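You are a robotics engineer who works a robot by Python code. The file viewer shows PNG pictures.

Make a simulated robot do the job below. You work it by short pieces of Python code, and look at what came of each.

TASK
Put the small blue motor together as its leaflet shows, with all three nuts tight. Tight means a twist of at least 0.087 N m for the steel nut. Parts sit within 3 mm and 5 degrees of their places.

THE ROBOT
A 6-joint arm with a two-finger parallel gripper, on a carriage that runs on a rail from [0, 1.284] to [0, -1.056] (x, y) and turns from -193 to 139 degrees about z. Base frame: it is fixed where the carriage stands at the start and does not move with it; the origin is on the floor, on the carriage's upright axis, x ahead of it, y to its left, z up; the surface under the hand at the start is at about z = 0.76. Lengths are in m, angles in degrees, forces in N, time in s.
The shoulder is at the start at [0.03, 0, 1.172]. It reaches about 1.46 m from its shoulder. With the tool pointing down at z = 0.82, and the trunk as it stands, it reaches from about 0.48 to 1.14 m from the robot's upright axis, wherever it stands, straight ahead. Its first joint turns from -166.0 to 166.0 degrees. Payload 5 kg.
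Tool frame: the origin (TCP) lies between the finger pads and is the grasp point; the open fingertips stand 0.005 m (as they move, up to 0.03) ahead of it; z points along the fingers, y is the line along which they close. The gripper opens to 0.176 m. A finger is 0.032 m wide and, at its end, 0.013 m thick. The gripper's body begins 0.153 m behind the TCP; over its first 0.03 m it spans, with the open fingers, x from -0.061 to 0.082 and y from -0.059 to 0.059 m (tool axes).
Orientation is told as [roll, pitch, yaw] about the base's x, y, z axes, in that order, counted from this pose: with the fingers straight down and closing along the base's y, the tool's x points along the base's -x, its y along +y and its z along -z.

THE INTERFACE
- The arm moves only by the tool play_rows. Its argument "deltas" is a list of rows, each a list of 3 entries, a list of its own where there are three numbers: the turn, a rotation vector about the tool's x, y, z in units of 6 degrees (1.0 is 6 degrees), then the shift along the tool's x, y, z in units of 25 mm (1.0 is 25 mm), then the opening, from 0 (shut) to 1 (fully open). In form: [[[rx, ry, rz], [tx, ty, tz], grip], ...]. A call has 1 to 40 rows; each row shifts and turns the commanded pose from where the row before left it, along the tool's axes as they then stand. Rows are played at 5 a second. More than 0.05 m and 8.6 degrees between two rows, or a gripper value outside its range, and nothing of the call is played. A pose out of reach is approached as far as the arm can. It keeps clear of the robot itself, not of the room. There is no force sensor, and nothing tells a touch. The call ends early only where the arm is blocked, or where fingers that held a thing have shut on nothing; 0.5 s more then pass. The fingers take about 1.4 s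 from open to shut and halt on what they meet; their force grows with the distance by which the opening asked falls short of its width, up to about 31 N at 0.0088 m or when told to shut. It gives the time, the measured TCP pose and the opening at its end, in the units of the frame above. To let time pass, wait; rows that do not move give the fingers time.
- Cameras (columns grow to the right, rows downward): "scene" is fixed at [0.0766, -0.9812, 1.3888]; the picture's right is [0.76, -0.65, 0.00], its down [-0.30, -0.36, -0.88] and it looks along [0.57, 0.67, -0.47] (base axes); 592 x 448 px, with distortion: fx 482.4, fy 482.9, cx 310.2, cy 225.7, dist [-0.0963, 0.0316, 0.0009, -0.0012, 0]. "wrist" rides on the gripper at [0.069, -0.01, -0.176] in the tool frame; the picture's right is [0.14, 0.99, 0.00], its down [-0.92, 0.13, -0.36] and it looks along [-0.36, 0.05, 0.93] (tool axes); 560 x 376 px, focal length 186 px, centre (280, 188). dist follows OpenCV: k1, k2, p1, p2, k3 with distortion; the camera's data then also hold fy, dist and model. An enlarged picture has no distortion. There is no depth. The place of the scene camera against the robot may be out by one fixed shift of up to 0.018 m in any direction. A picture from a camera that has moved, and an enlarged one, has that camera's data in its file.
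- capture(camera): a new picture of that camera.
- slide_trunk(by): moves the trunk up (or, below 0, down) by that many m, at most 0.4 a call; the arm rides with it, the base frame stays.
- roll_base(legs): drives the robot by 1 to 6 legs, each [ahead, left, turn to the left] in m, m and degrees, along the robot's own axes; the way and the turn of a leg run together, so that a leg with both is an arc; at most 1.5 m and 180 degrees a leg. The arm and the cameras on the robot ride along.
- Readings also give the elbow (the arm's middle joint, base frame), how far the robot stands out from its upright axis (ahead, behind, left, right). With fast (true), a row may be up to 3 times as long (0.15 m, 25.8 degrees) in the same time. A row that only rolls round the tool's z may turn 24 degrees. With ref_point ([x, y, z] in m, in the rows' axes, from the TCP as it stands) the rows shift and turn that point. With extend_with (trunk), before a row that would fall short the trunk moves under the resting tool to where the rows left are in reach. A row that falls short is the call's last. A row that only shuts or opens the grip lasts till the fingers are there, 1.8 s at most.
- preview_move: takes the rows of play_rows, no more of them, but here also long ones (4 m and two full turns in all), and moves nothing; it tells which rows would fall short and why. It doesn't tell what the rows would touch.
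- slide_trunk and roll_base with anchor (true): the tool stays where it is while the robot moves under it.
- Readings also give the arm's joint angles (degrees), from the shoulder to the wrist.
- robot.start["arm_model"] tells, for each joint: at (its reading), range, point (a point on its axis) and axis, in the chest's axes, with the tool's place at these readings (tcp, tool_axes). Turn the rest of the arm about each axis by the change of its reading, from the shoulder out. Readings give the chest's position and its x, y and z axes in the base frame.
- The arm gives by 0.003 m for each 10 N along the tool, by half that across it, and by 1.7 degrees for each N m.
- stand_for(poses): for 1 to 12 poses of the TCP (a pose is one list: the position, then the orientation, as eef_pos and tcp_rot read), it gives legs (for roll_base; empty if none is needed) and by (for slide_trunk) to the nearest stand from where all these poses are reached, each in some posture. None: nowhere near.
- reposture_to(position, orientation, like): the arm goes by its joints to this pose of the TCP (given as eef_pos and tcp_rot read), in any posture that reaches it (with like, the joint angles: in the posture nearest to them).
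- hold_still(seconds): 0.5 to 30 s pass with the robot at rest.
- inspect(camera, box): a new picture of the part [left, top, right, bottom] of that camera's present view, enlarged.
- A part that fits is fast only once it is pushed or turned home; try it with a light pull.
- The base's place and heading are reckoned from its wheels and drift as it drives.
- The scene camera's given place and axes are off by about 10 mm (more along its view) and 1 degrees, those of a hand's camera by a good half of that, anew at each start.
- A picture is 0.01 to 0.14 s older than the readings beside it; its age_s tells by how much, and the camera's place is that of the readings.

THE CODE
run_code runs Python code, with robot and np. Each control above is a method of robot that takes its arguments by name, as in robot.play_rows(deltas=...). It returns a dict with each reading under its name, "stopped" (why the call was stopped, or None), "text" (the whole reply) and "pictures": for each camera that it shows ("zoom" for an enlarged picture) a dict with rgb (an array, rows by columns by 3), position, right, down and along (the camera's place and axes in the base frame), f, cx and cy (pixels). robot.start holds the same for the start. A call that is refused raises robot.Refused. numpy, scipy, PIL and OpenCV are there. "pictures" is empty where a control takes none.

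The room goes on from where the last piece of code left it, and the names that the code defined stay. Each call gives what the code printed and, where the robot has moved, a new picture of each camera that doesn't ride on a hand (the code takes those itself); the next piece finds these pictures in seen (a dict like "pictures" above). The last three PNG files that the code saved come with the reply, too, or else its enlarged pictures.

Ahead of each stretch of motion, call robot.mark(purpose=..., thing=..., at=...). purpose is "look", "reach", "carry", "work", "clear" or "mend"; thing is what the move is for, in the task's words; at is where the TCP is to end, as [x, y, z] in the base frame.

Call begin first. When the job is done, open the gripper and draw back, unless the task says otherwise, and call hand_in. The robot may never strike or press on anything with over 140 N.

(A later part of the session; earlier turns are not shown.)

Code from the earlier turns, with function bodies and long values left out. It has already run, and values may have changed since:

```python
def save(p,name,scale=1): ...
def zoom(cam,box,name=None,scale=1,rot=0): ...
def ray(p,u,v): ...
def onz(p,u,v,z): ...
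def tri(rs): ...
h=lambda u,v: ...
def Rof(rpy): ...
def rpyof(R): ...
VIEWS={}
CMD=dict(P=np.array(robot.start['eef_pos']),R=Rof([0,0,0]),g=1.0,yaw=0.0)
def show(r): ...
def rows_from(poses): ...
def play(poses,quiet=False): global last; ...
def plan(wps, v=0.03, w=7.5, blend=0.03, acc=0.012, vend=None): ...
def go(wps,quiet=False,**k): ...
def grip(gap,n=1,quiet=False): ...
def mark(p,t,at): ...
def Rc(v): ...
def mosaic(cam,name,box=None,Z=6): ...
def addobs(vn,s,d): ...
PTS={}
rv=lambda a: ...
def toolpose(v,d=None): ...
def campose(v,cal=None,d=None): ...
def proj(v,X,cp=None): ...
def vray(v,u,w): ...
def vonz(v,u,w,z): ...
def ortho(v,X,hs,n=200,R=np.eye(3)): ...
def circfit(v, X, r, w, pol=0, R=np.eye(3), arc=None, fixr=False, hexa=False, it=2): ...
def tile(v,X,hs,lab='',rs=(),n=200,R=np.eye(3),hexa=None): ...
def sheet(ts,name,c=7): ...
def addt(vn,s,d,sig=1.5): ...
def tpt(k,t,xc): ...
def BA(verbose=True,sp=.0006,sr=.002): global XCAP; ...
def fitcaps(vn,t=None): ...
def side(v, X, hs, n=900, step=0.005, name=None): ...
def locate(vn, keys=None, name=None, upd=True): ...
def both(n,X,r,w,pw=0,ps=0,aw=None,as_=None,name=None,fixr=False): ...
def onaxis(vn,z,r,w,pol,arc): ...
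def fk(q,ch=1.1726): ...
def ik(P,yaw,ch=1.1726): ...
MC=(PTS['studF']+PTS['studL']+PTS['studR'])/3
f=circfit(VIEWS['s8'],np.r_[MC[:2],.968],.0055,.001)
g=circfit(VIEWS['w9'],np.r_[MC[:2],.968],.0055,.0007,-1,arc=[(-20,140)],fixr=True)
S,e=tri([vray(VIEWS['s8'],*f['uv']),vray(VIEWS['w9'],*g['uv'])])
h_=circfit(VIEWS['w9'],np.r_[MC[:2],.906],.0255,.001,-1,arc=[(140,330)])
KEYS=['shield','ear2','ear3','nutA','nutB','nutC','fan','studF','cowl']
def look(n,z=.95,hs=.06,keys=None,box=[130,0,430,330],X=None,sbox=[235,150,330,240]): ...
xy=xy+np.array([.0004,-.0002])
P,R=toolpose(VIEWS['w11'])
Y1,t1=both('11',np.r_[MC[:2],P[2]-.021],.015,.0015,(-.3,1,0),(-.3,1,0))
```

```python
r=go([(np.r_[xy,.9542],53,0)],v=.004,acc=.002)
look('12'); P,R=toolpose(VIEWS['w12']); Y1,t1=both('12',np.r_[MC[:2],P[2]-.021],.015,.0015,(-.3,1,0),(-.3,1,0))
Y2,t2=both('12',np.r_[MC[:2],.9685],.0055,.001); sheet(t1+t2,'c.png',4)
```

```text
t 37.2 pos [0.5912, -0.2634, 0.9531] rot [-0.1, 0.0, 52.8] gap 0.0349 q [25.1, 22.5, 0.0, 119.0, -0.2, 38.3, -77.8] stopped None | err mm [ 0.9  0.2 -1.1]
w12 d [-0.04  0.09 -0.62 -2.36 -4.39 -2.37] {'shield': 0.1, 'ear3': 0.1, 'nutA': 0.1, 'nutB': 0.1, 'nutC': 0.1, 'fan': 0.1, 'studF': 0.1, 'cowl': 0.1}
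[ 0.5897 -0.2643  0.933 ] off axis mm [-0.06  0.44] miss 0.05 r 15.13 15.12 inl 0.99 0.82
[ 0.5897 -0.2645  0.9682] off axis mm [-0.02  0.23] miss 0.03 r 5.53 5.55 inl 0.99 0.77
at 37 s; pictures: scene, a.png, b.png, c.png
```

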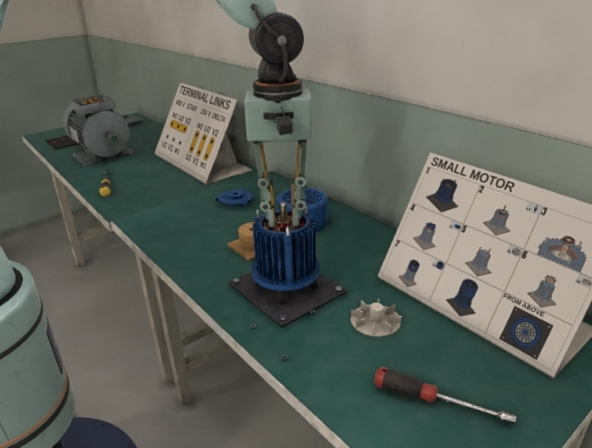

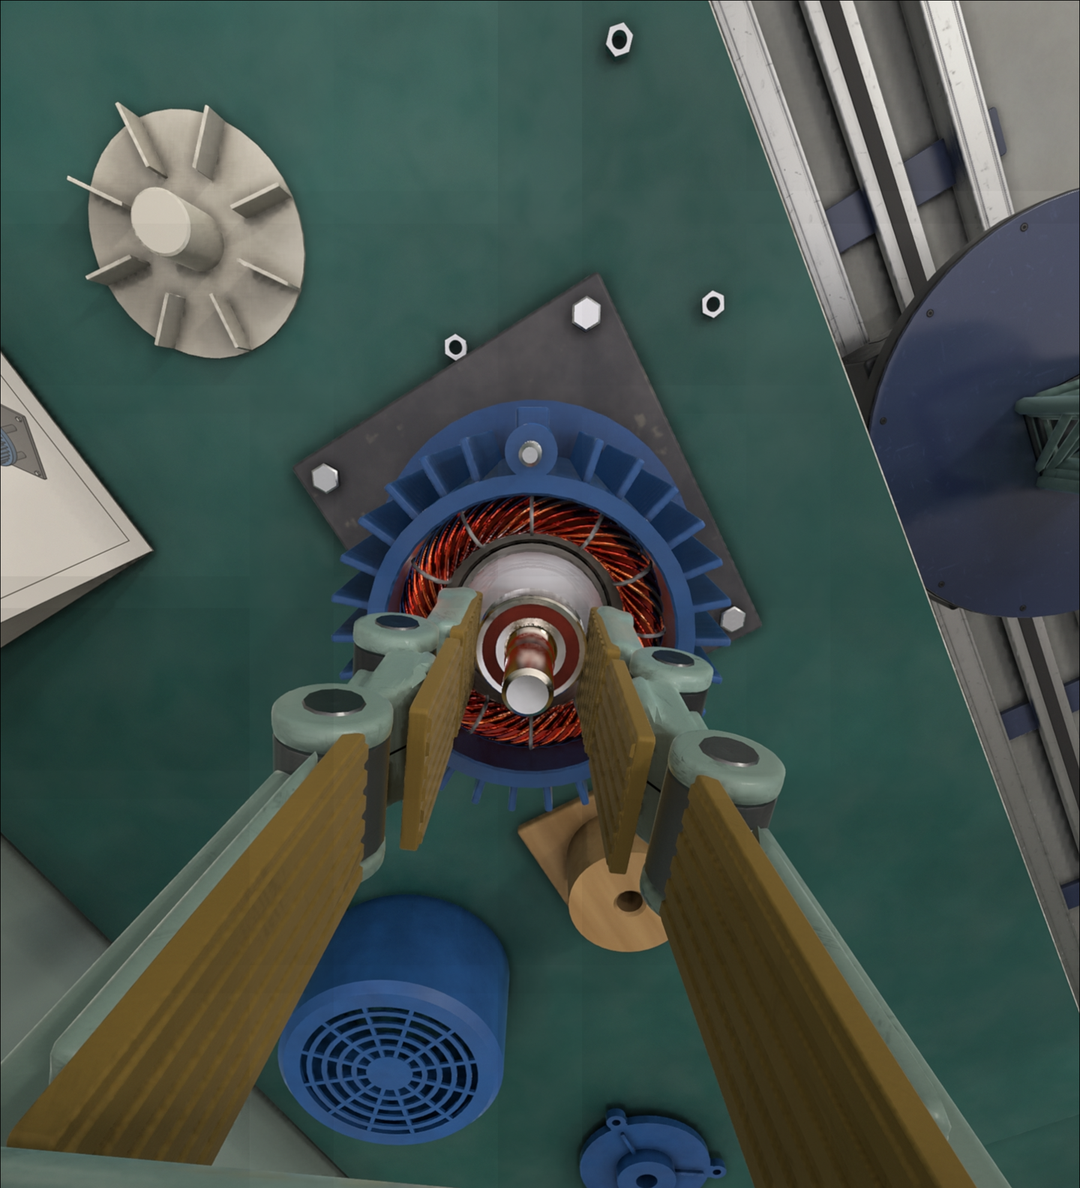

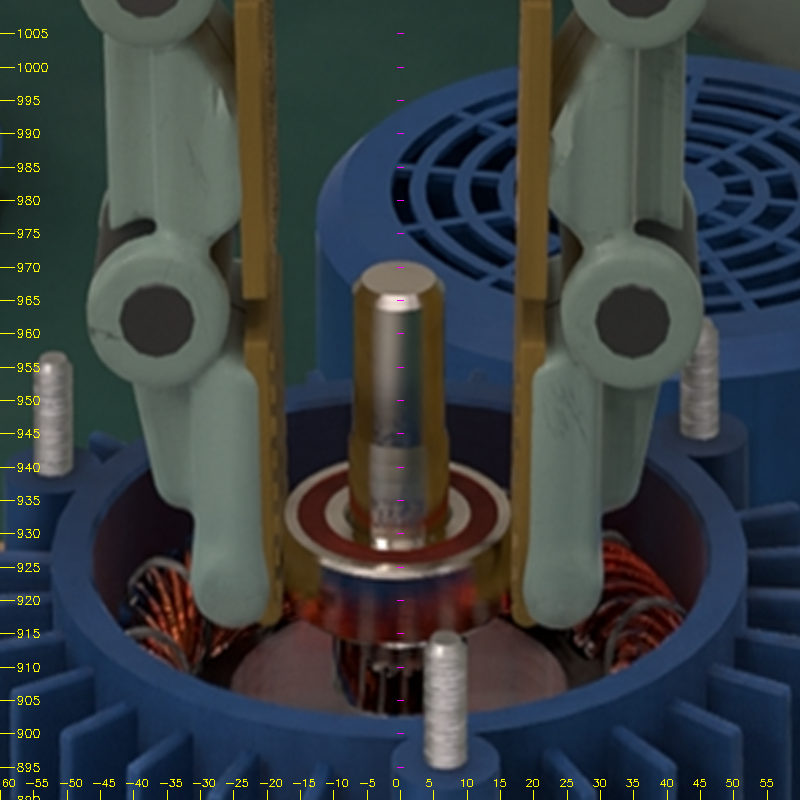

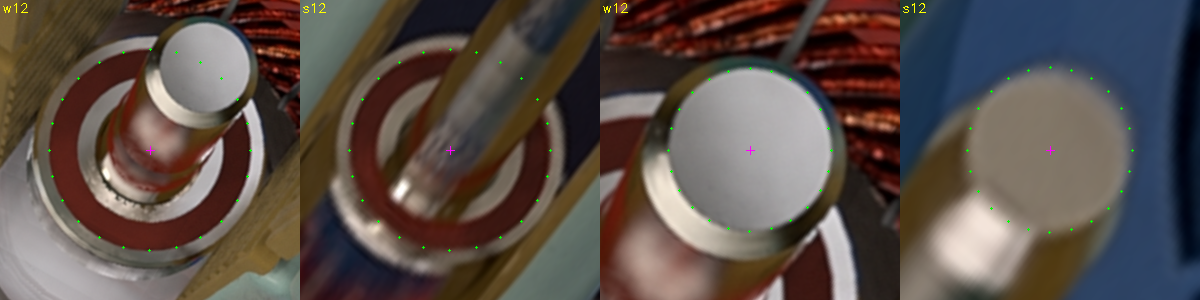

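```python
ts=[onaxis('s10',.9197,.01,.0008,-1,[(140,330)]),onaxis('s9',.9197,.01,.0008,-1,[(140,330)]),onaxis('s11',.931,.015,.0008,(-.3,1,0),[(140,330)]),onaxis('s11',.9682,.0055,.0008,0,None)]
ims=[side(VIEWS[n],np.r_[MC[:2],z],.025,700,.002) for n,z in(('s10',.925),('s11',.925),('s10',.9572),('s12',.925))]
sheet(ims,'a.png',2)
```

```text
s10 0.9197 -> 0.9201 r 10.15 0.04 0.75
s9 0.9197 -> 0.9201 r 10.16 0.03 0.76
s11 0.931 -> 0.931 r 15.09 0.02 0.78
s11 0.9682 -> 0.9682 r 5.54 0.03 0.7
at 37 s; pictures: a.png
```

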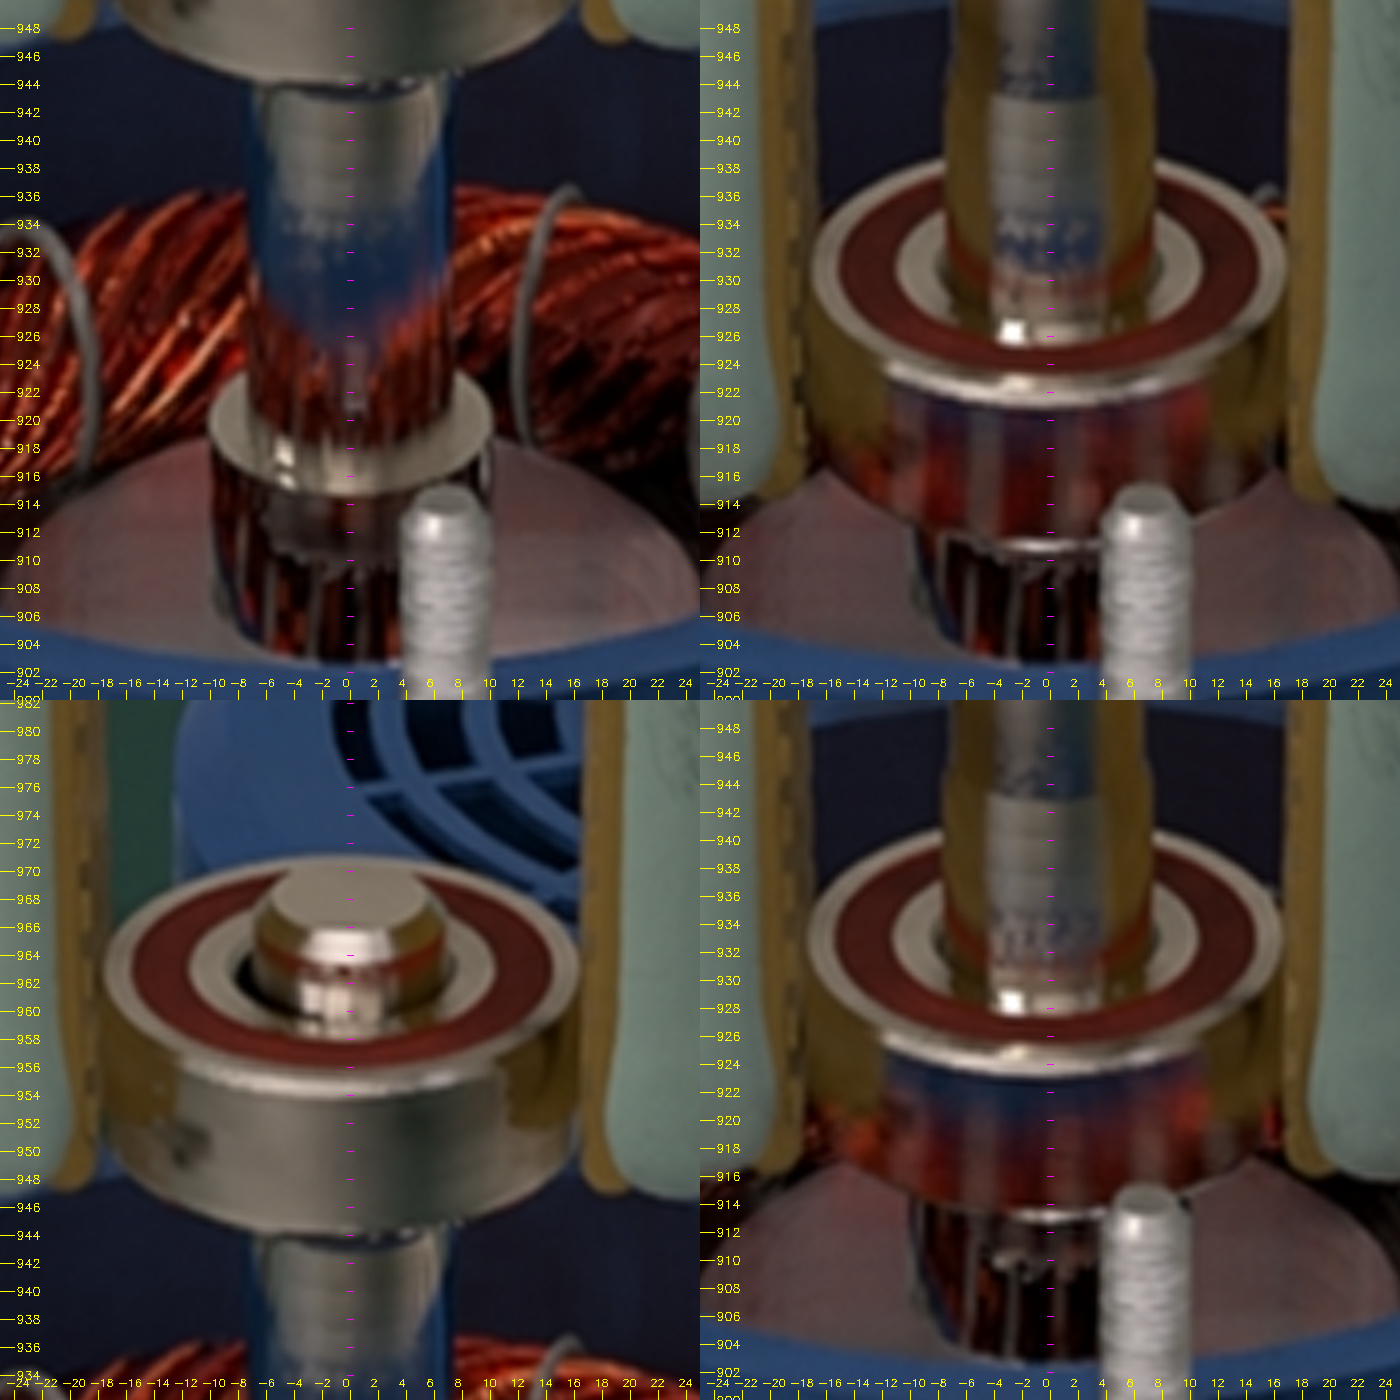

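```python
xy=xy+np.array([0,-.0002])
mark('work','bearing',np.r_[xy,.951])
r=go([(np.r_[xy,1.004],53,0)],v=.012,acc=.005)
r=go([(np.r_[xy,.954],53,0)],v=.005,acc=.003)
def bz(n):
    look(n); P,R=toolpose(VIEWS['w'+n]); Y1,t1=both(n,np.r_[MC[:2],P[2]-.0207],.015,.0015,(-.3,1,0),(-.3,1,0)); Y2,t2=both(n,np.r_[MC[:2],.9685],.0055,.001); sheet(t1+t2,'c.png',4)
bz('13')
```

```text
t 39.0 pos [0.5897, -0.2643, 1.0026] rot [0.0, 0.1, 52.8] gap 0.0349 q [25.1, 19.4, 0.0, 116.3, -0.2, 44.2, -77.7] stopped None | err mm [-0.6 -0.5 -1.4]
t 41.5 pos [0.5909, -0.2652, 0.9542] rot [0.0, 0.1, 52.8] gap 0.0349 q [25.2, 22.5, 0.0, 118.8, -0.2, 38.6, -77.8] stopped None | err mm [ 0.6 -1.4  0.2]
w13 d [-0.05 -0.18  0.43 -1.67 -2.53 -2.7 ] {'shield': 0.1, 'ear3': 0.1, 'nutA': 0.1, 'nutB': 0.2, 'nutC': 0.1, 'fan': 0.1, 'studF': 0.0, 'cowl': 0.2}
[ 0.5896 -0.2648  0.9338] off axis mm [-0.11 -0.02] miss 0.04 r 15.11 15.08 inl 0.98 0.85
[ 0.5898 -0.2647  0.9682] off axis mm [0.06 0.08] miss 0.05 r 5.53 5.54 inl 0.97 0.72
at 42 s; pictures: scene, a.png, b.png, c.png
```

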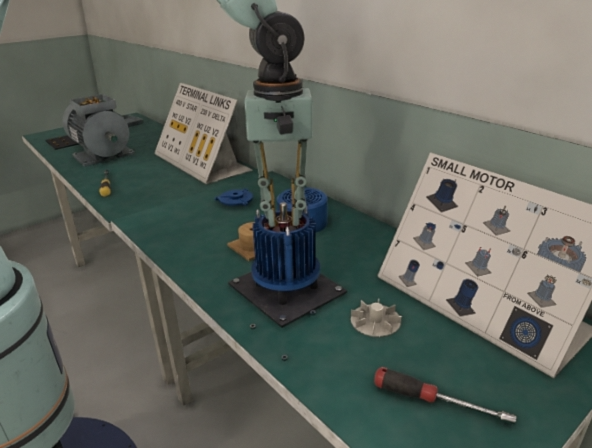

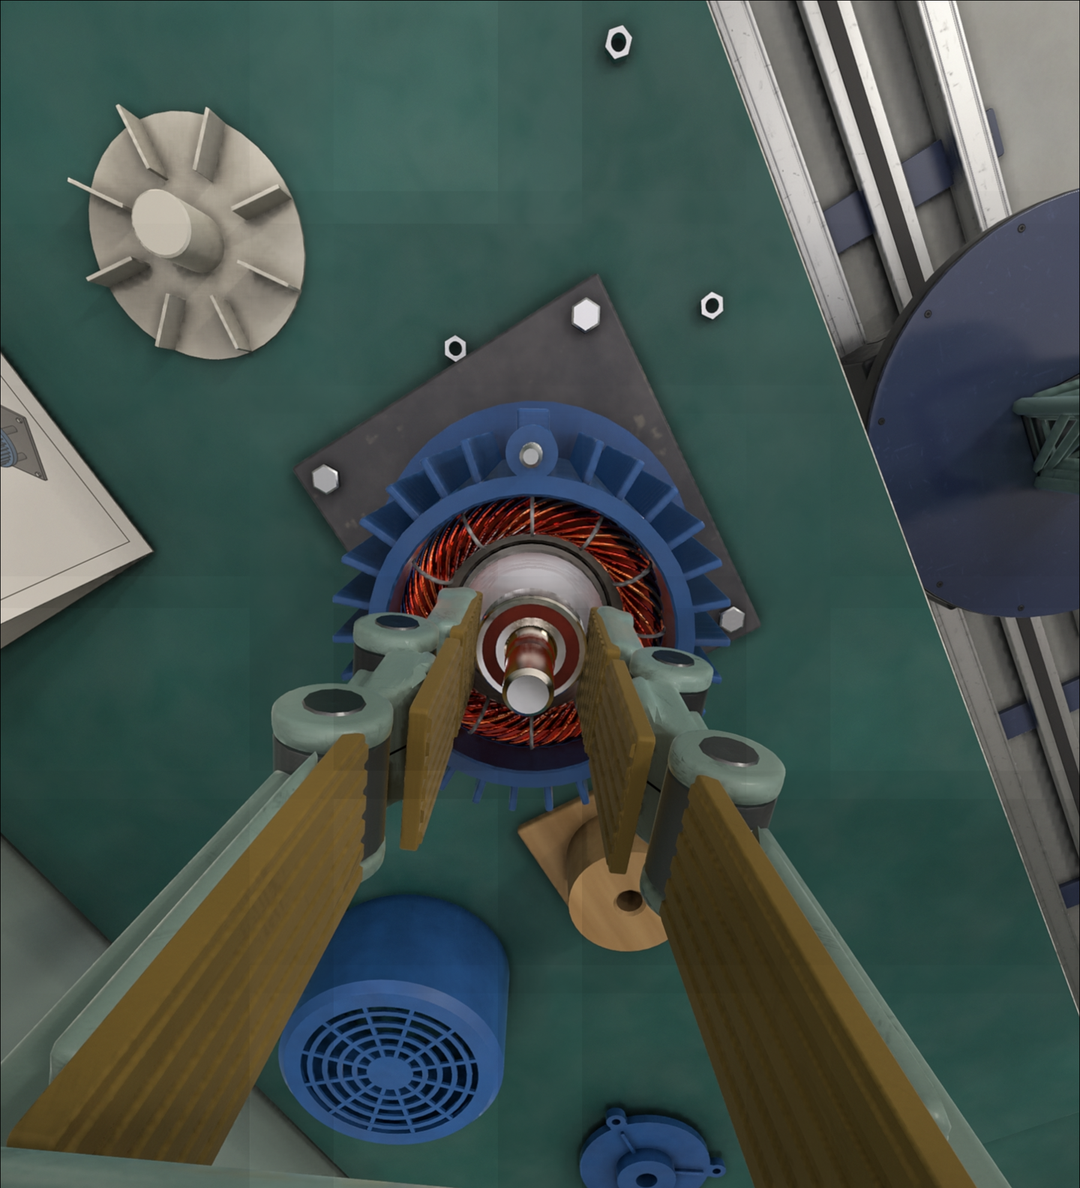

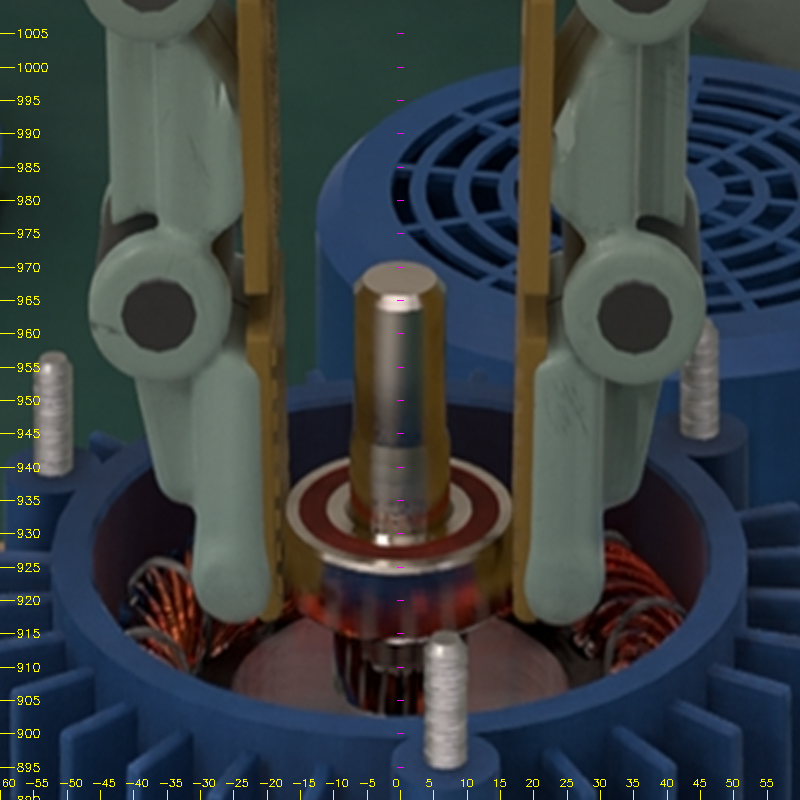

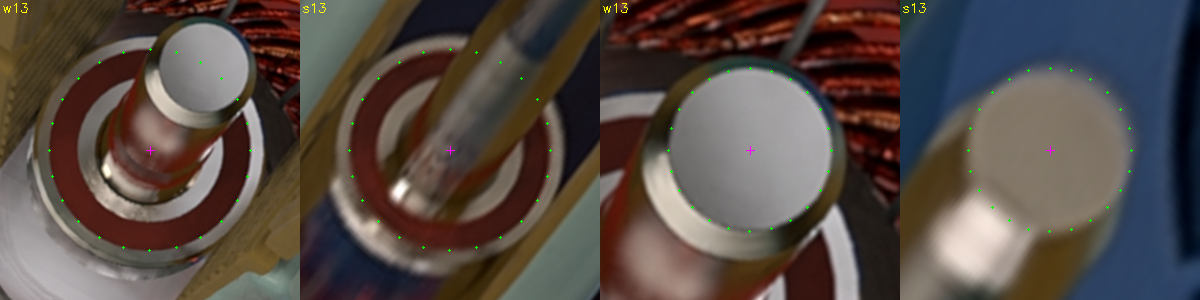

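```python
r=go([(np.r_[xy,.943],53,0)],v=.003,acc=.002)
bz('14')
P,R=toolpose(VIEWS['w14']); print(P)
r=go([(np.r_[xy,P[2]+.0012],53,0)],v=.002,acc=.0007)
bz('15')
```

```text
t 42.7 pos [0.5911, -0.264, 0.9479] rot [-0.4, 0.1, 52.7] gap 0.0349 q [25.1, 22.8, 0.0, 119.2, -0.3, 37.7, -77.6] stopped None | err mm [ 0.8 -0.2  4.9]
w14 d [-0.   -0.12  5.91 -4.62 -5.68 -2.37] {'ear3': 0.1, 'nutA': 0.1, 'nutB': 0.1, 'nutC': 0.1, 'fan': 0.1, 'studF': 0.1, 'cowl': 0.1}
[ 0.5909 -0.264   0.9271] off axis mm [1.19 0.75] miss 0.5 r 15.32 14.9 inl 0.99 0.28
[ 0.5898 -0.2647  0.9682] off axis mm [0.07 0.07] miss 0.05 r 5.52 5.55 inl 0.98 0.74
[ 0.5903 -0.2639  0.9489]
t 44.1 pos [0.5904, -0.2641, 0.9494] rot [-0.2, 0.1, 52.8] gap 0.0349 q [25.1, 22.7, 0.0, 119.2, -0.2, 37.8, -77.7] stopped None | err mm [ 0.1 -0.3 -0.7]
w15 d [-0.52  0.47 -0.48 -3.29 -4.49 -2.64] {'shield': 0.1, 'ear3': 0.1, 'nutA': 0.0, 'nutB': 0.1, 'nutC': 0.1, 'fan': 0.1, 'studF': 0.1, 'cowl': 0.2}
[ 0.5904 -0.2636  0.9283] off axis mm [0.68 1.16] miss 0.66 r 15.33 14.94 inl 1.0 0.25
[ 0.5892 -0.2641  0.9683] off axis mm [-0.56  0.63] miss 0.06 r 5.52 5.55 inl 1.0 0.78
at 44 s; pictures: scene, a.png, b.png, c.png
```

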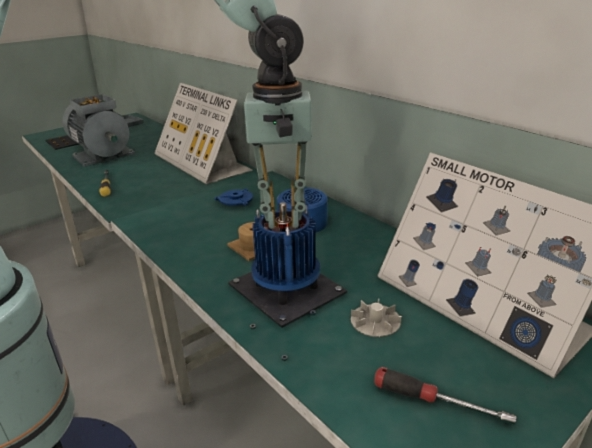

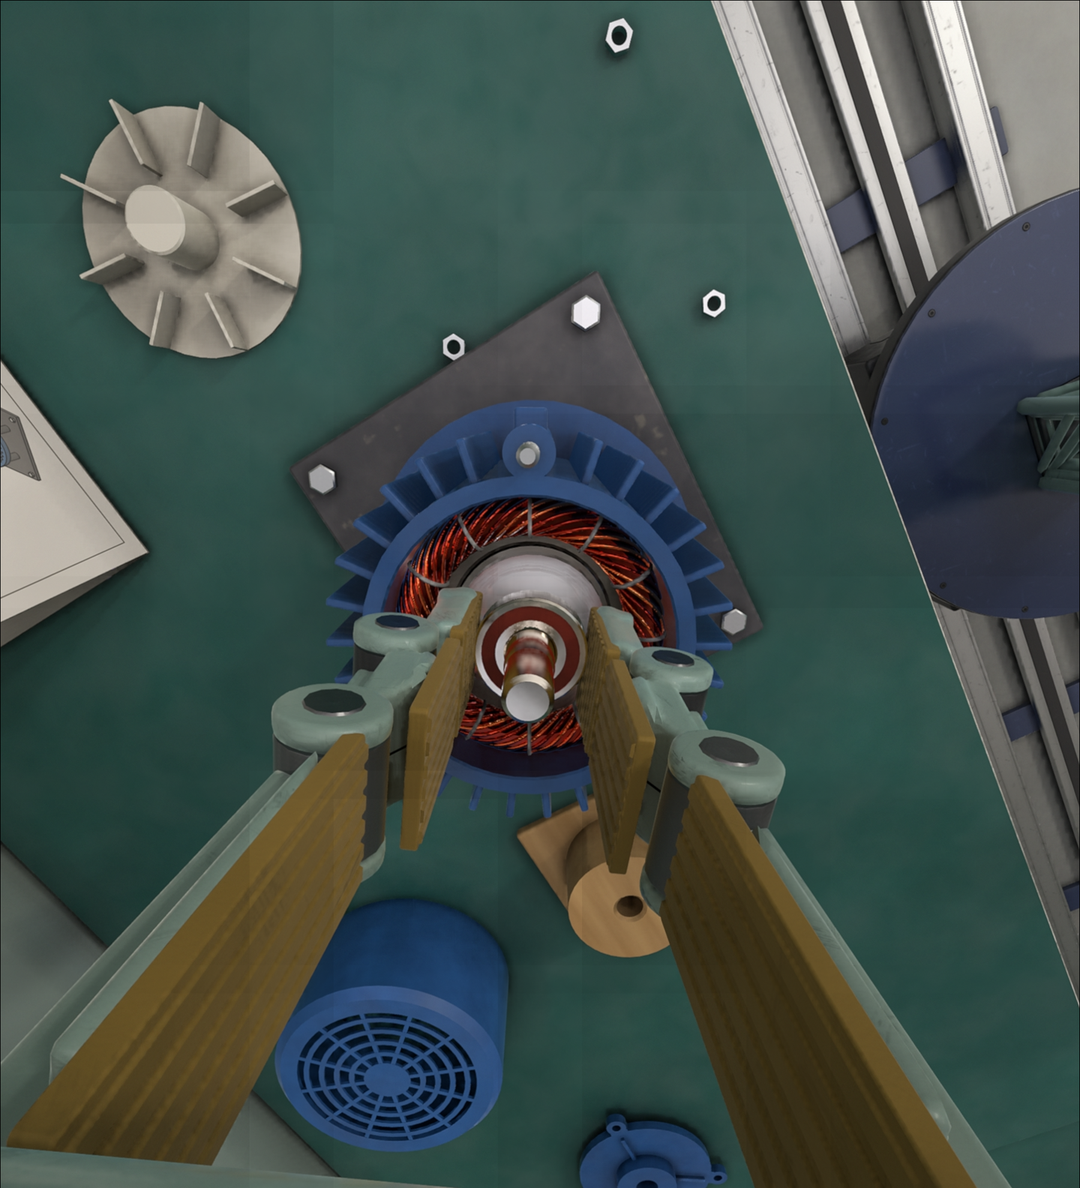

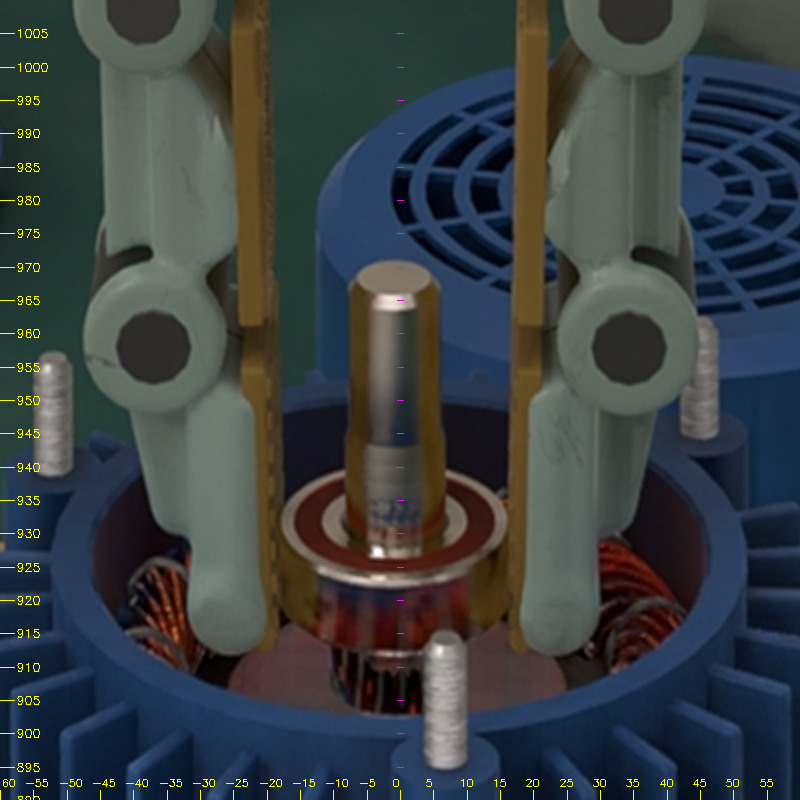

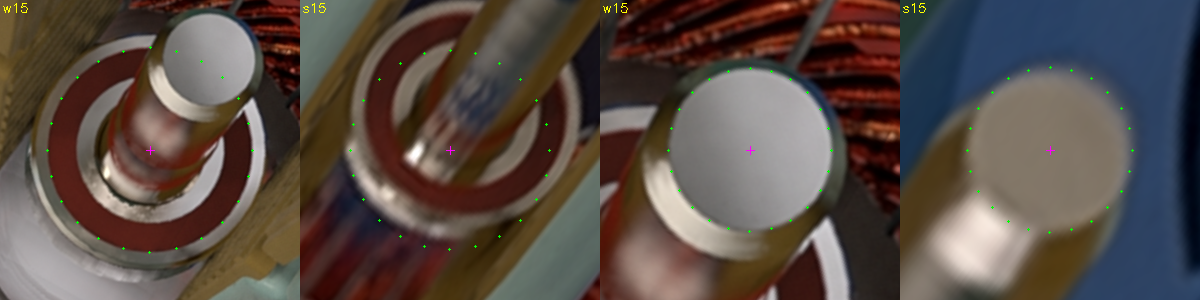

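```python
for n in('11','12','13','14','15'):
    z={'12':.933,'13':.9338}.get(n,.9312)
    Y1,t1=both(n,np.r_[MC[:2],z],.015,.0012,(-.3,1,0),(-.3,1,0)); Y2,t2=both(n,np.r_[MC[:2],.9683],.0055,.001); P,R=toolpose(VIEWS['w'+n])
    print(n,'rel',np.round(1e3*(Y1-Y2),2),'in tool',np.round(1e3*R.T@(Y1-P),2),'z',round(Y1[2]*1e3,2))
```

```text
[ 0.5897 -0.2648  0.9311] off axis mm [-0.06 -0.04] miss 0.02 r 15.08 15.06 inl 0.99 0.78
[ 0.5898 -0.2647  0.9682] off axis mm [0.06 0.09] miss 0.06 r 5.53 5.56 inl 0.98 0.72
11 rel [ -0.12  -0.13 -37.11] in tool [ 1.04  0.05 20.74] z 931.06
[ 0.5897 -0.2643  0.933 ] off axis mm [-0.06  0.44] miss 0.04 r 15.09 15.12 inl 0.99 0.83
[ 0.5897 -0.2645  0.9682] off axis mm [-0.03  0.23] miss 0.04 r 5.54 5.54 inl 0.99 0.78
12 rel [ -0.03   0.21 -35.28] in tool [ 1.04  0.04 20.63] z 932.95
[ 0.5896 -0.2648  0.9338] off axis mm [-0.12 -0.02] miss 0.05 r 15.1 15.07 inl 1.0 0.86
[ 0.5898 -0.2647  0.9682] off axis mm [0.06 0.07] miss 0.05 r 5.53 5.54 inl 0.97 0.72
13 rel [ -0.18  -0.09 -34.34] in tool [ 1.05  0.05 20.59] z 933.84
[ 0.5897 -0.2649  0.9311] off axis mm [-0.04 -0.12] miss 0.04 r 15.08 15.08 inl 1.0 0.82
[ 0.5898 -0.2647  0.9682] off axis mm [0.06 0.07] miss 0.06 r 5.53 5.56 inl 0.98 0.72
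14 rel [ -0.09  -0.18 -37.07] in tool [ 1.14 -0.   17.79] z 931.13
[ 0.5891 -0.2643  0.9319] off axis mm [-0.58  0.51] miss 0.04 r 15.15 15.12 inl 1.0 0.75
[ 0.5892 -0.2641  0.9683] off axis mm [-0.55  0.63] miss 0.05 r 5.53 5.54 inl 1.0 0.77
15 rel [ -0.02  -0.12 -36.39] in tool [ 1.13  0.01 17.75] z 931.89
at 44 s; pictures: none, as the robot has not moved
```

```python
mark('work','bearing',np.r_[xy,.948])
xy=xy+np.array([.0002,-.0002])
r=go([(np.r_[xy,.9455],53,0)],v=.003,acc=.002)
mark('clear','bearing',np.r_[xy,1.03])
r=grip(.045,quiet=True)
S=PTS['shield']; ea=[np.degrees(np.arctan2(*(PTS[k]-S)[1::-1]))%120 for k in('ear1','ear2','ear3')]; sa=[(np.degrees(np.arctan2(*(PTS['stud'+k]-MC)[1::-1]))+60)%120-60 for k in 'FLR']; print(ea,sa)
ys=np.mean(ea)+60
mark('reach','end shield',np.r_[S[:2],.804])
r=go([(np.r_[xy,1.035],53,.045),([.65,-.1,1.02],68,.06),(np.r_[S[:2],.89],ys,.064),(np.r_[S[:2],.835],ys,.064)],v=.04,blend=.04)
v=mosaic('wrist','w16',[100,0,430,300]); save(v,'a.png',.6)
locate('w16',['shield','ear1','ear2','ear3','wood','cowl'],'c.png')
v=mosaic('scene','s16',[195,130,330,240]); side(v,np.r_[S[:2],.79],.07,900,.005,'b.png')
P,R=toolpose(VIEWS['w16']); print(R.T@(S-P),S,PTS['ear1'])
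onaxis('s16',.931,.015,.0008,(-.3,1,0),[(140,330)]);
```

```text
t 44.9 pos [0.5901, -0.2629, 0.9483] rot [-0.2, 0.1, 52.8] gap 0.0349 q [25.1, 22.8, 0.0, 119.2, -0.3, 37.7, -77.7] stopped None | err mm [-0.4  1.1  2.8]
[np.float64(26.31076554822937), np.float64(26.176085673928263), np.float64(26.243544197042468)] [np.float64(0.008604188928501344), np.float64(0.08944314243257168), np.float64(0.1323533571683697)]
t 50.2 pos [0.7585, 0.2069, 0.8347] rot [-0.2, 0.2, 86.4] gap 0.0627 q [-16.0, 38.8, 0.0, 105.0, -0.2, 36.1, -70.2] stopped None | err mm [ 0.8 -1.1 -0.3]
w16 d [ 0.2   1.8   0.06  0.77 -0.46  2.23] {'shield': 0.2, 'ear3': 0.2}
[0.0019 0.0001 0.0525] [0.7577 0.208  0.7826] [0.7093 0.2402 0.7726]
s16 0.931 -> 0.9311 r 15.1 0.12 0.83
at 50 s; pictures: scene, a.png, c.png, b.png
```

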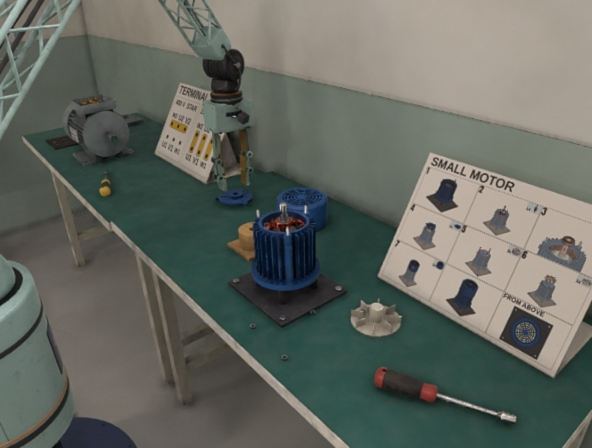

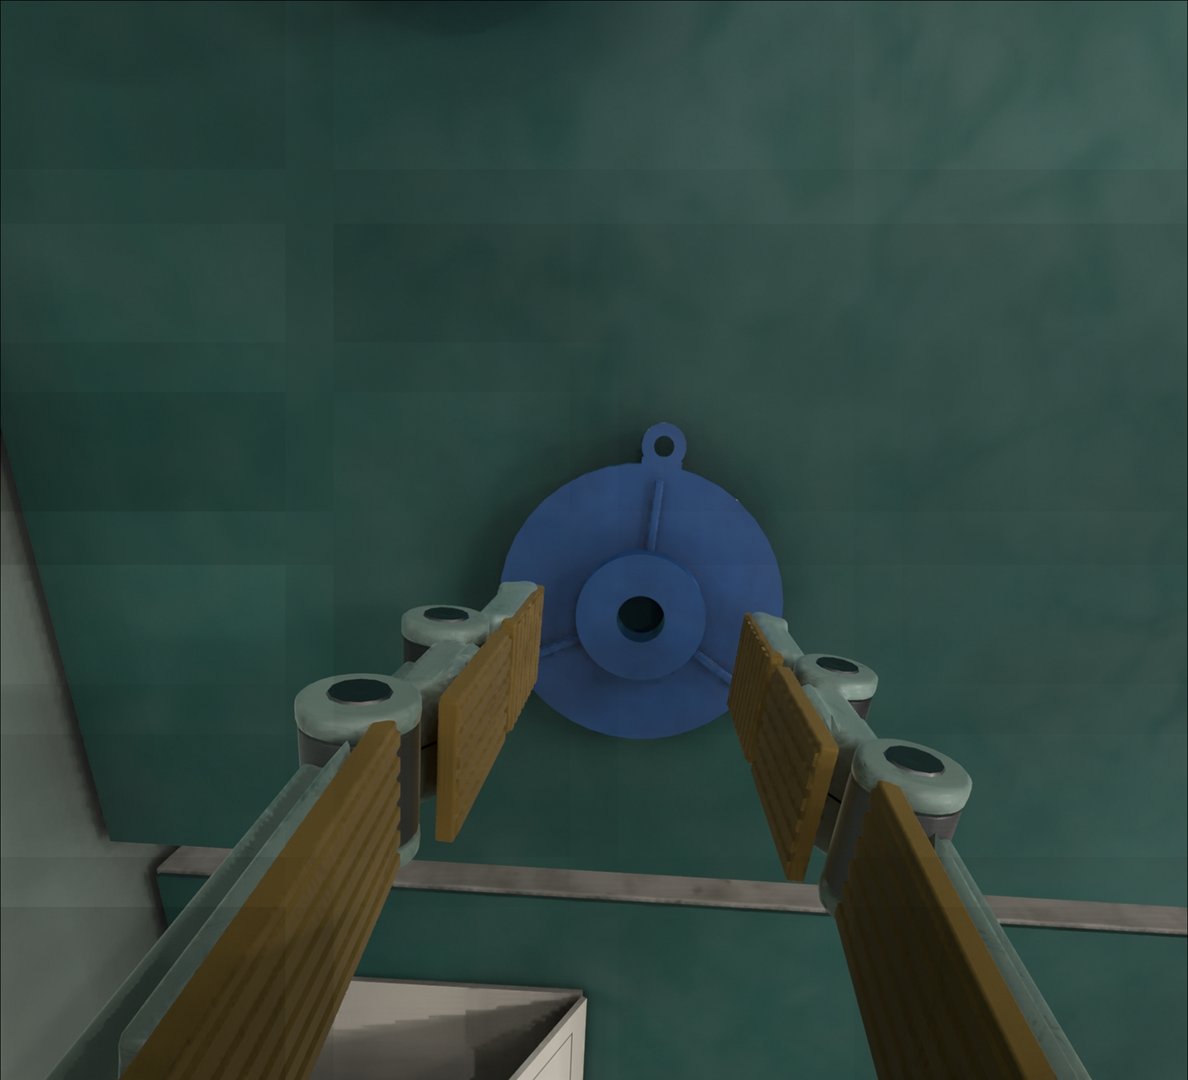

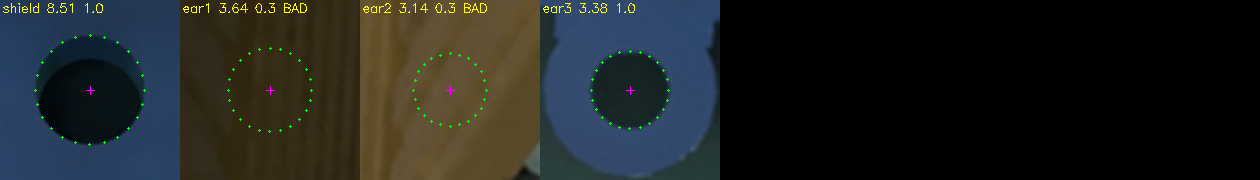

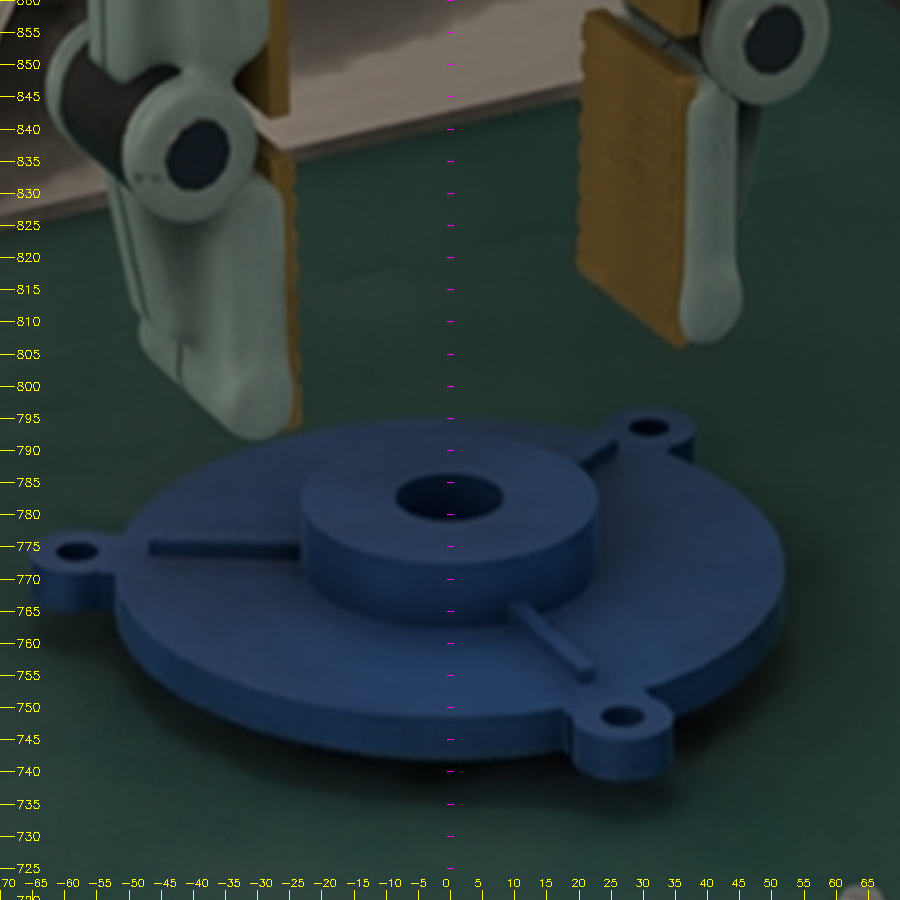

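```python
t=np.r_[S[:2]-VIEWS['w16']['d'][:2]*.8,.8055]
mark('reach','end shield',t)
r=go([(t,ys,.057)],v=.012,acc=.006)
r=grip(0)
yp=60+np.mean(sa)
if .043<r['finger_gap']<.05:
    mark('carry','end shield',np.r_[MC[:2],.967])
    xy=MC[:2]+[0,.0006]
    r=go([(np.r_[t[:2],.89],ys,0),([.65,-.1,1.05],70,0),(np.r_[xy,1.052],yp,0),(np.r_[xy,1.003],yp,0)],blend=.045,v=.035)
    KEYS=['nutA','nutB','nutC','fan','cowl','wood','studF']
    look('17',.96,.075)
    Y1,t1=both('17',np.r_[MC[:2],.9795],.0085,.002,0,0); Y2,t2=both('17',np.r_[PTS['studF'][:2],.9695],.0034,.0018,0,1); sheet(t1+t2,'c.png',4)
```

```text
t 51.2 pos [0.7595, 0.2076, 0.8056] rot [0.0, 0.0, 86.3] gap 0.058 q [-15.9, 40.8, 0.0, 105.5, 0.0, 33.7, -70.4] stopped None | err mm [2.  1.1 0.1]
t 52.4 pos [0.7594, 0.2077, 0.8058] rot [0.1, -0.3, 86.5] gap 0.045 q [-15.8, 40.8, 0.0, 105.5, 0.3, 33.7, -70.8] stopped None | err mm [1.9 1.2 0.3]
t 57.1 pos [0.5907, -0.2636, 1.0016] rot [0.0, 0.2, 60.0] gap 0.045 q [25.1, 19.6, 0.0, 116.3, -0.4, 44.2, -84.8] stopped None | err mm [ 1.   0.6 -1.4]
w17 d [ 0.22  0.5  -1.32 -2.69  0.86  1.02] {'nutA': 0.1, 'nutB': 0.0, 'nutC': 0.0, 'fan': 0.1, 'cowl': 0.0, 'studF': 0.1}
[ 0.5894 -0.2645  0.9781] off axis mm [-0.29  0.28] miss 0.0 r 8.46 8.39 inl 0.75 0.86
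[ 0.5603 -0.3148  0.9684] off axis mm [-29.47 -50.07] miss 0.0 r 3.27 3.34 inl 0.66 0.95
at 57 s; pictures: scene, a.png, b.png, c.png
```

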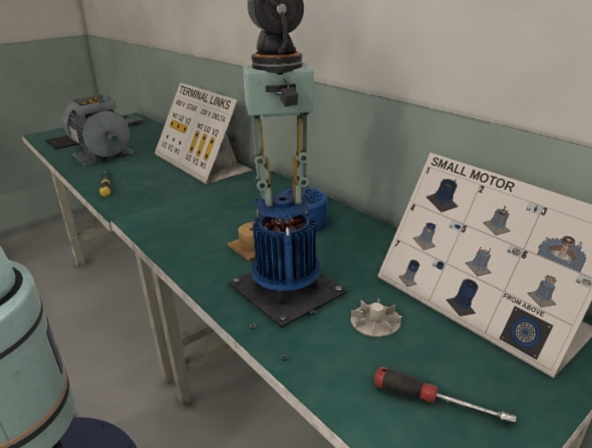

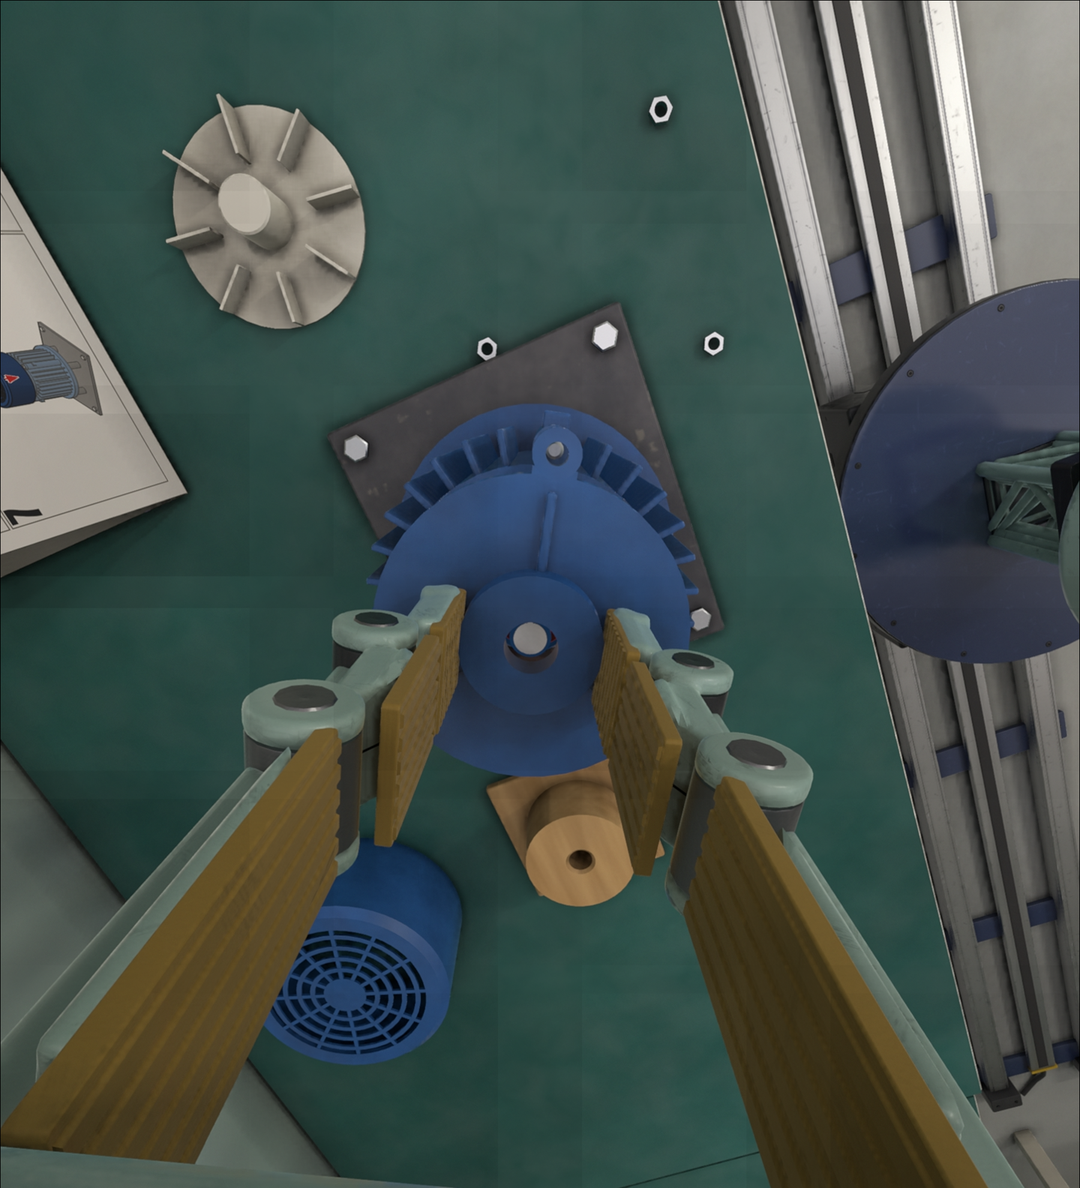

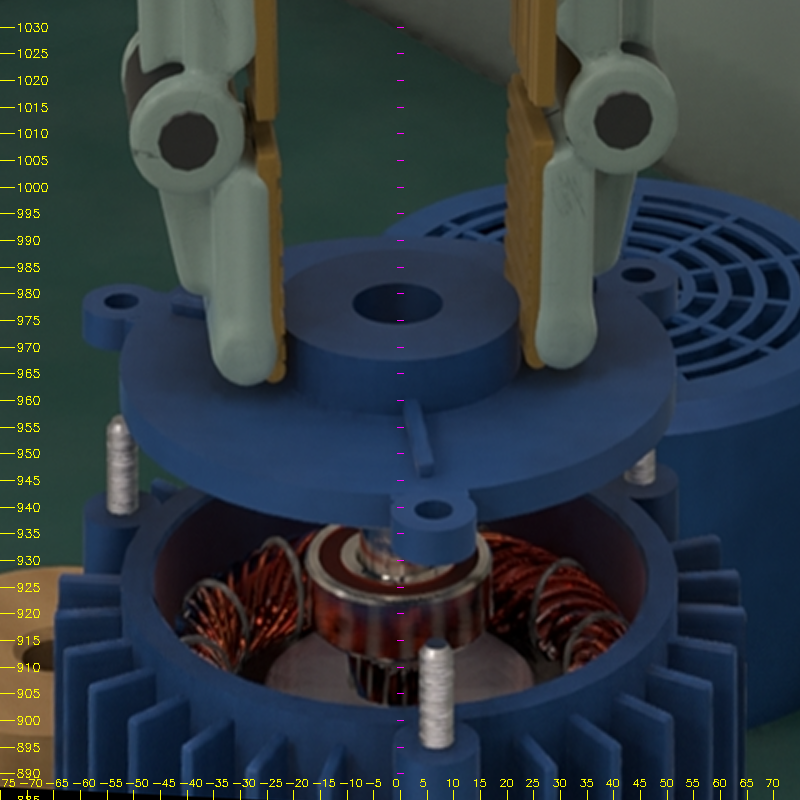

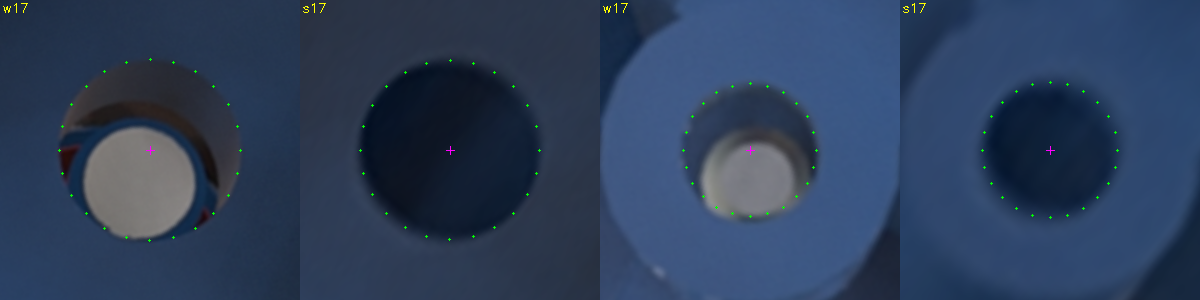

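```python
print((Y2-PTS['studF'])*1e3)
xy=xy+np.array([.0003,-.0003])
r=go([(np.r_[xy,.998],yp,0),(np.r_[xy,.9635],yp,0)],v=.0035,acc=.002)
look('18',.95,.075); P,R=toolpose(VIEWS['w18'])
Y1,t1=both('18',np.r_[MC[:2],P[2]-.0233],.0085,.001,0,0); Y2,t2=both('18',np.r_[PTS['studF'][:2],P[2]-.0333],.0075,.001,0,0); sheet(t1+t2,'c.png',4)
```

```text
[-0.3588  0.3647 23.2397]
t 59.9 pos [0.5903, -0.2646, 0.9654] rot [0.1, -0.1, 60.0] gap 0.045 q [25.3, 21.7, 0.0, 118.0, 0.1, 40.3, -85.4] stopped None | err mm [ 0.3 -0.1  1.9]
w18 d [-0.14  0.16  4.14  2.48 -2.2   0.46] {'nutA': 0.0, 'nutB': 0.1, 'nutC': 0.1, 'fan': 0.1, 'cowl': 0.1, 'studF': 0.0}
[ 0.5895 -0.2649  0.9439] off axis mm [-0.22 -0.14] miss 0.03 r 8.6 8.39 inl 0.8 0.6
[ 0.5604 -0.3155  0.934 ] off axis mm [-29.35 -50.68] miss 0.01 r 7.51 7.56 inl 0.99 0.65
at 60 s; pictures: scene, a.png, b.png, c.png
```

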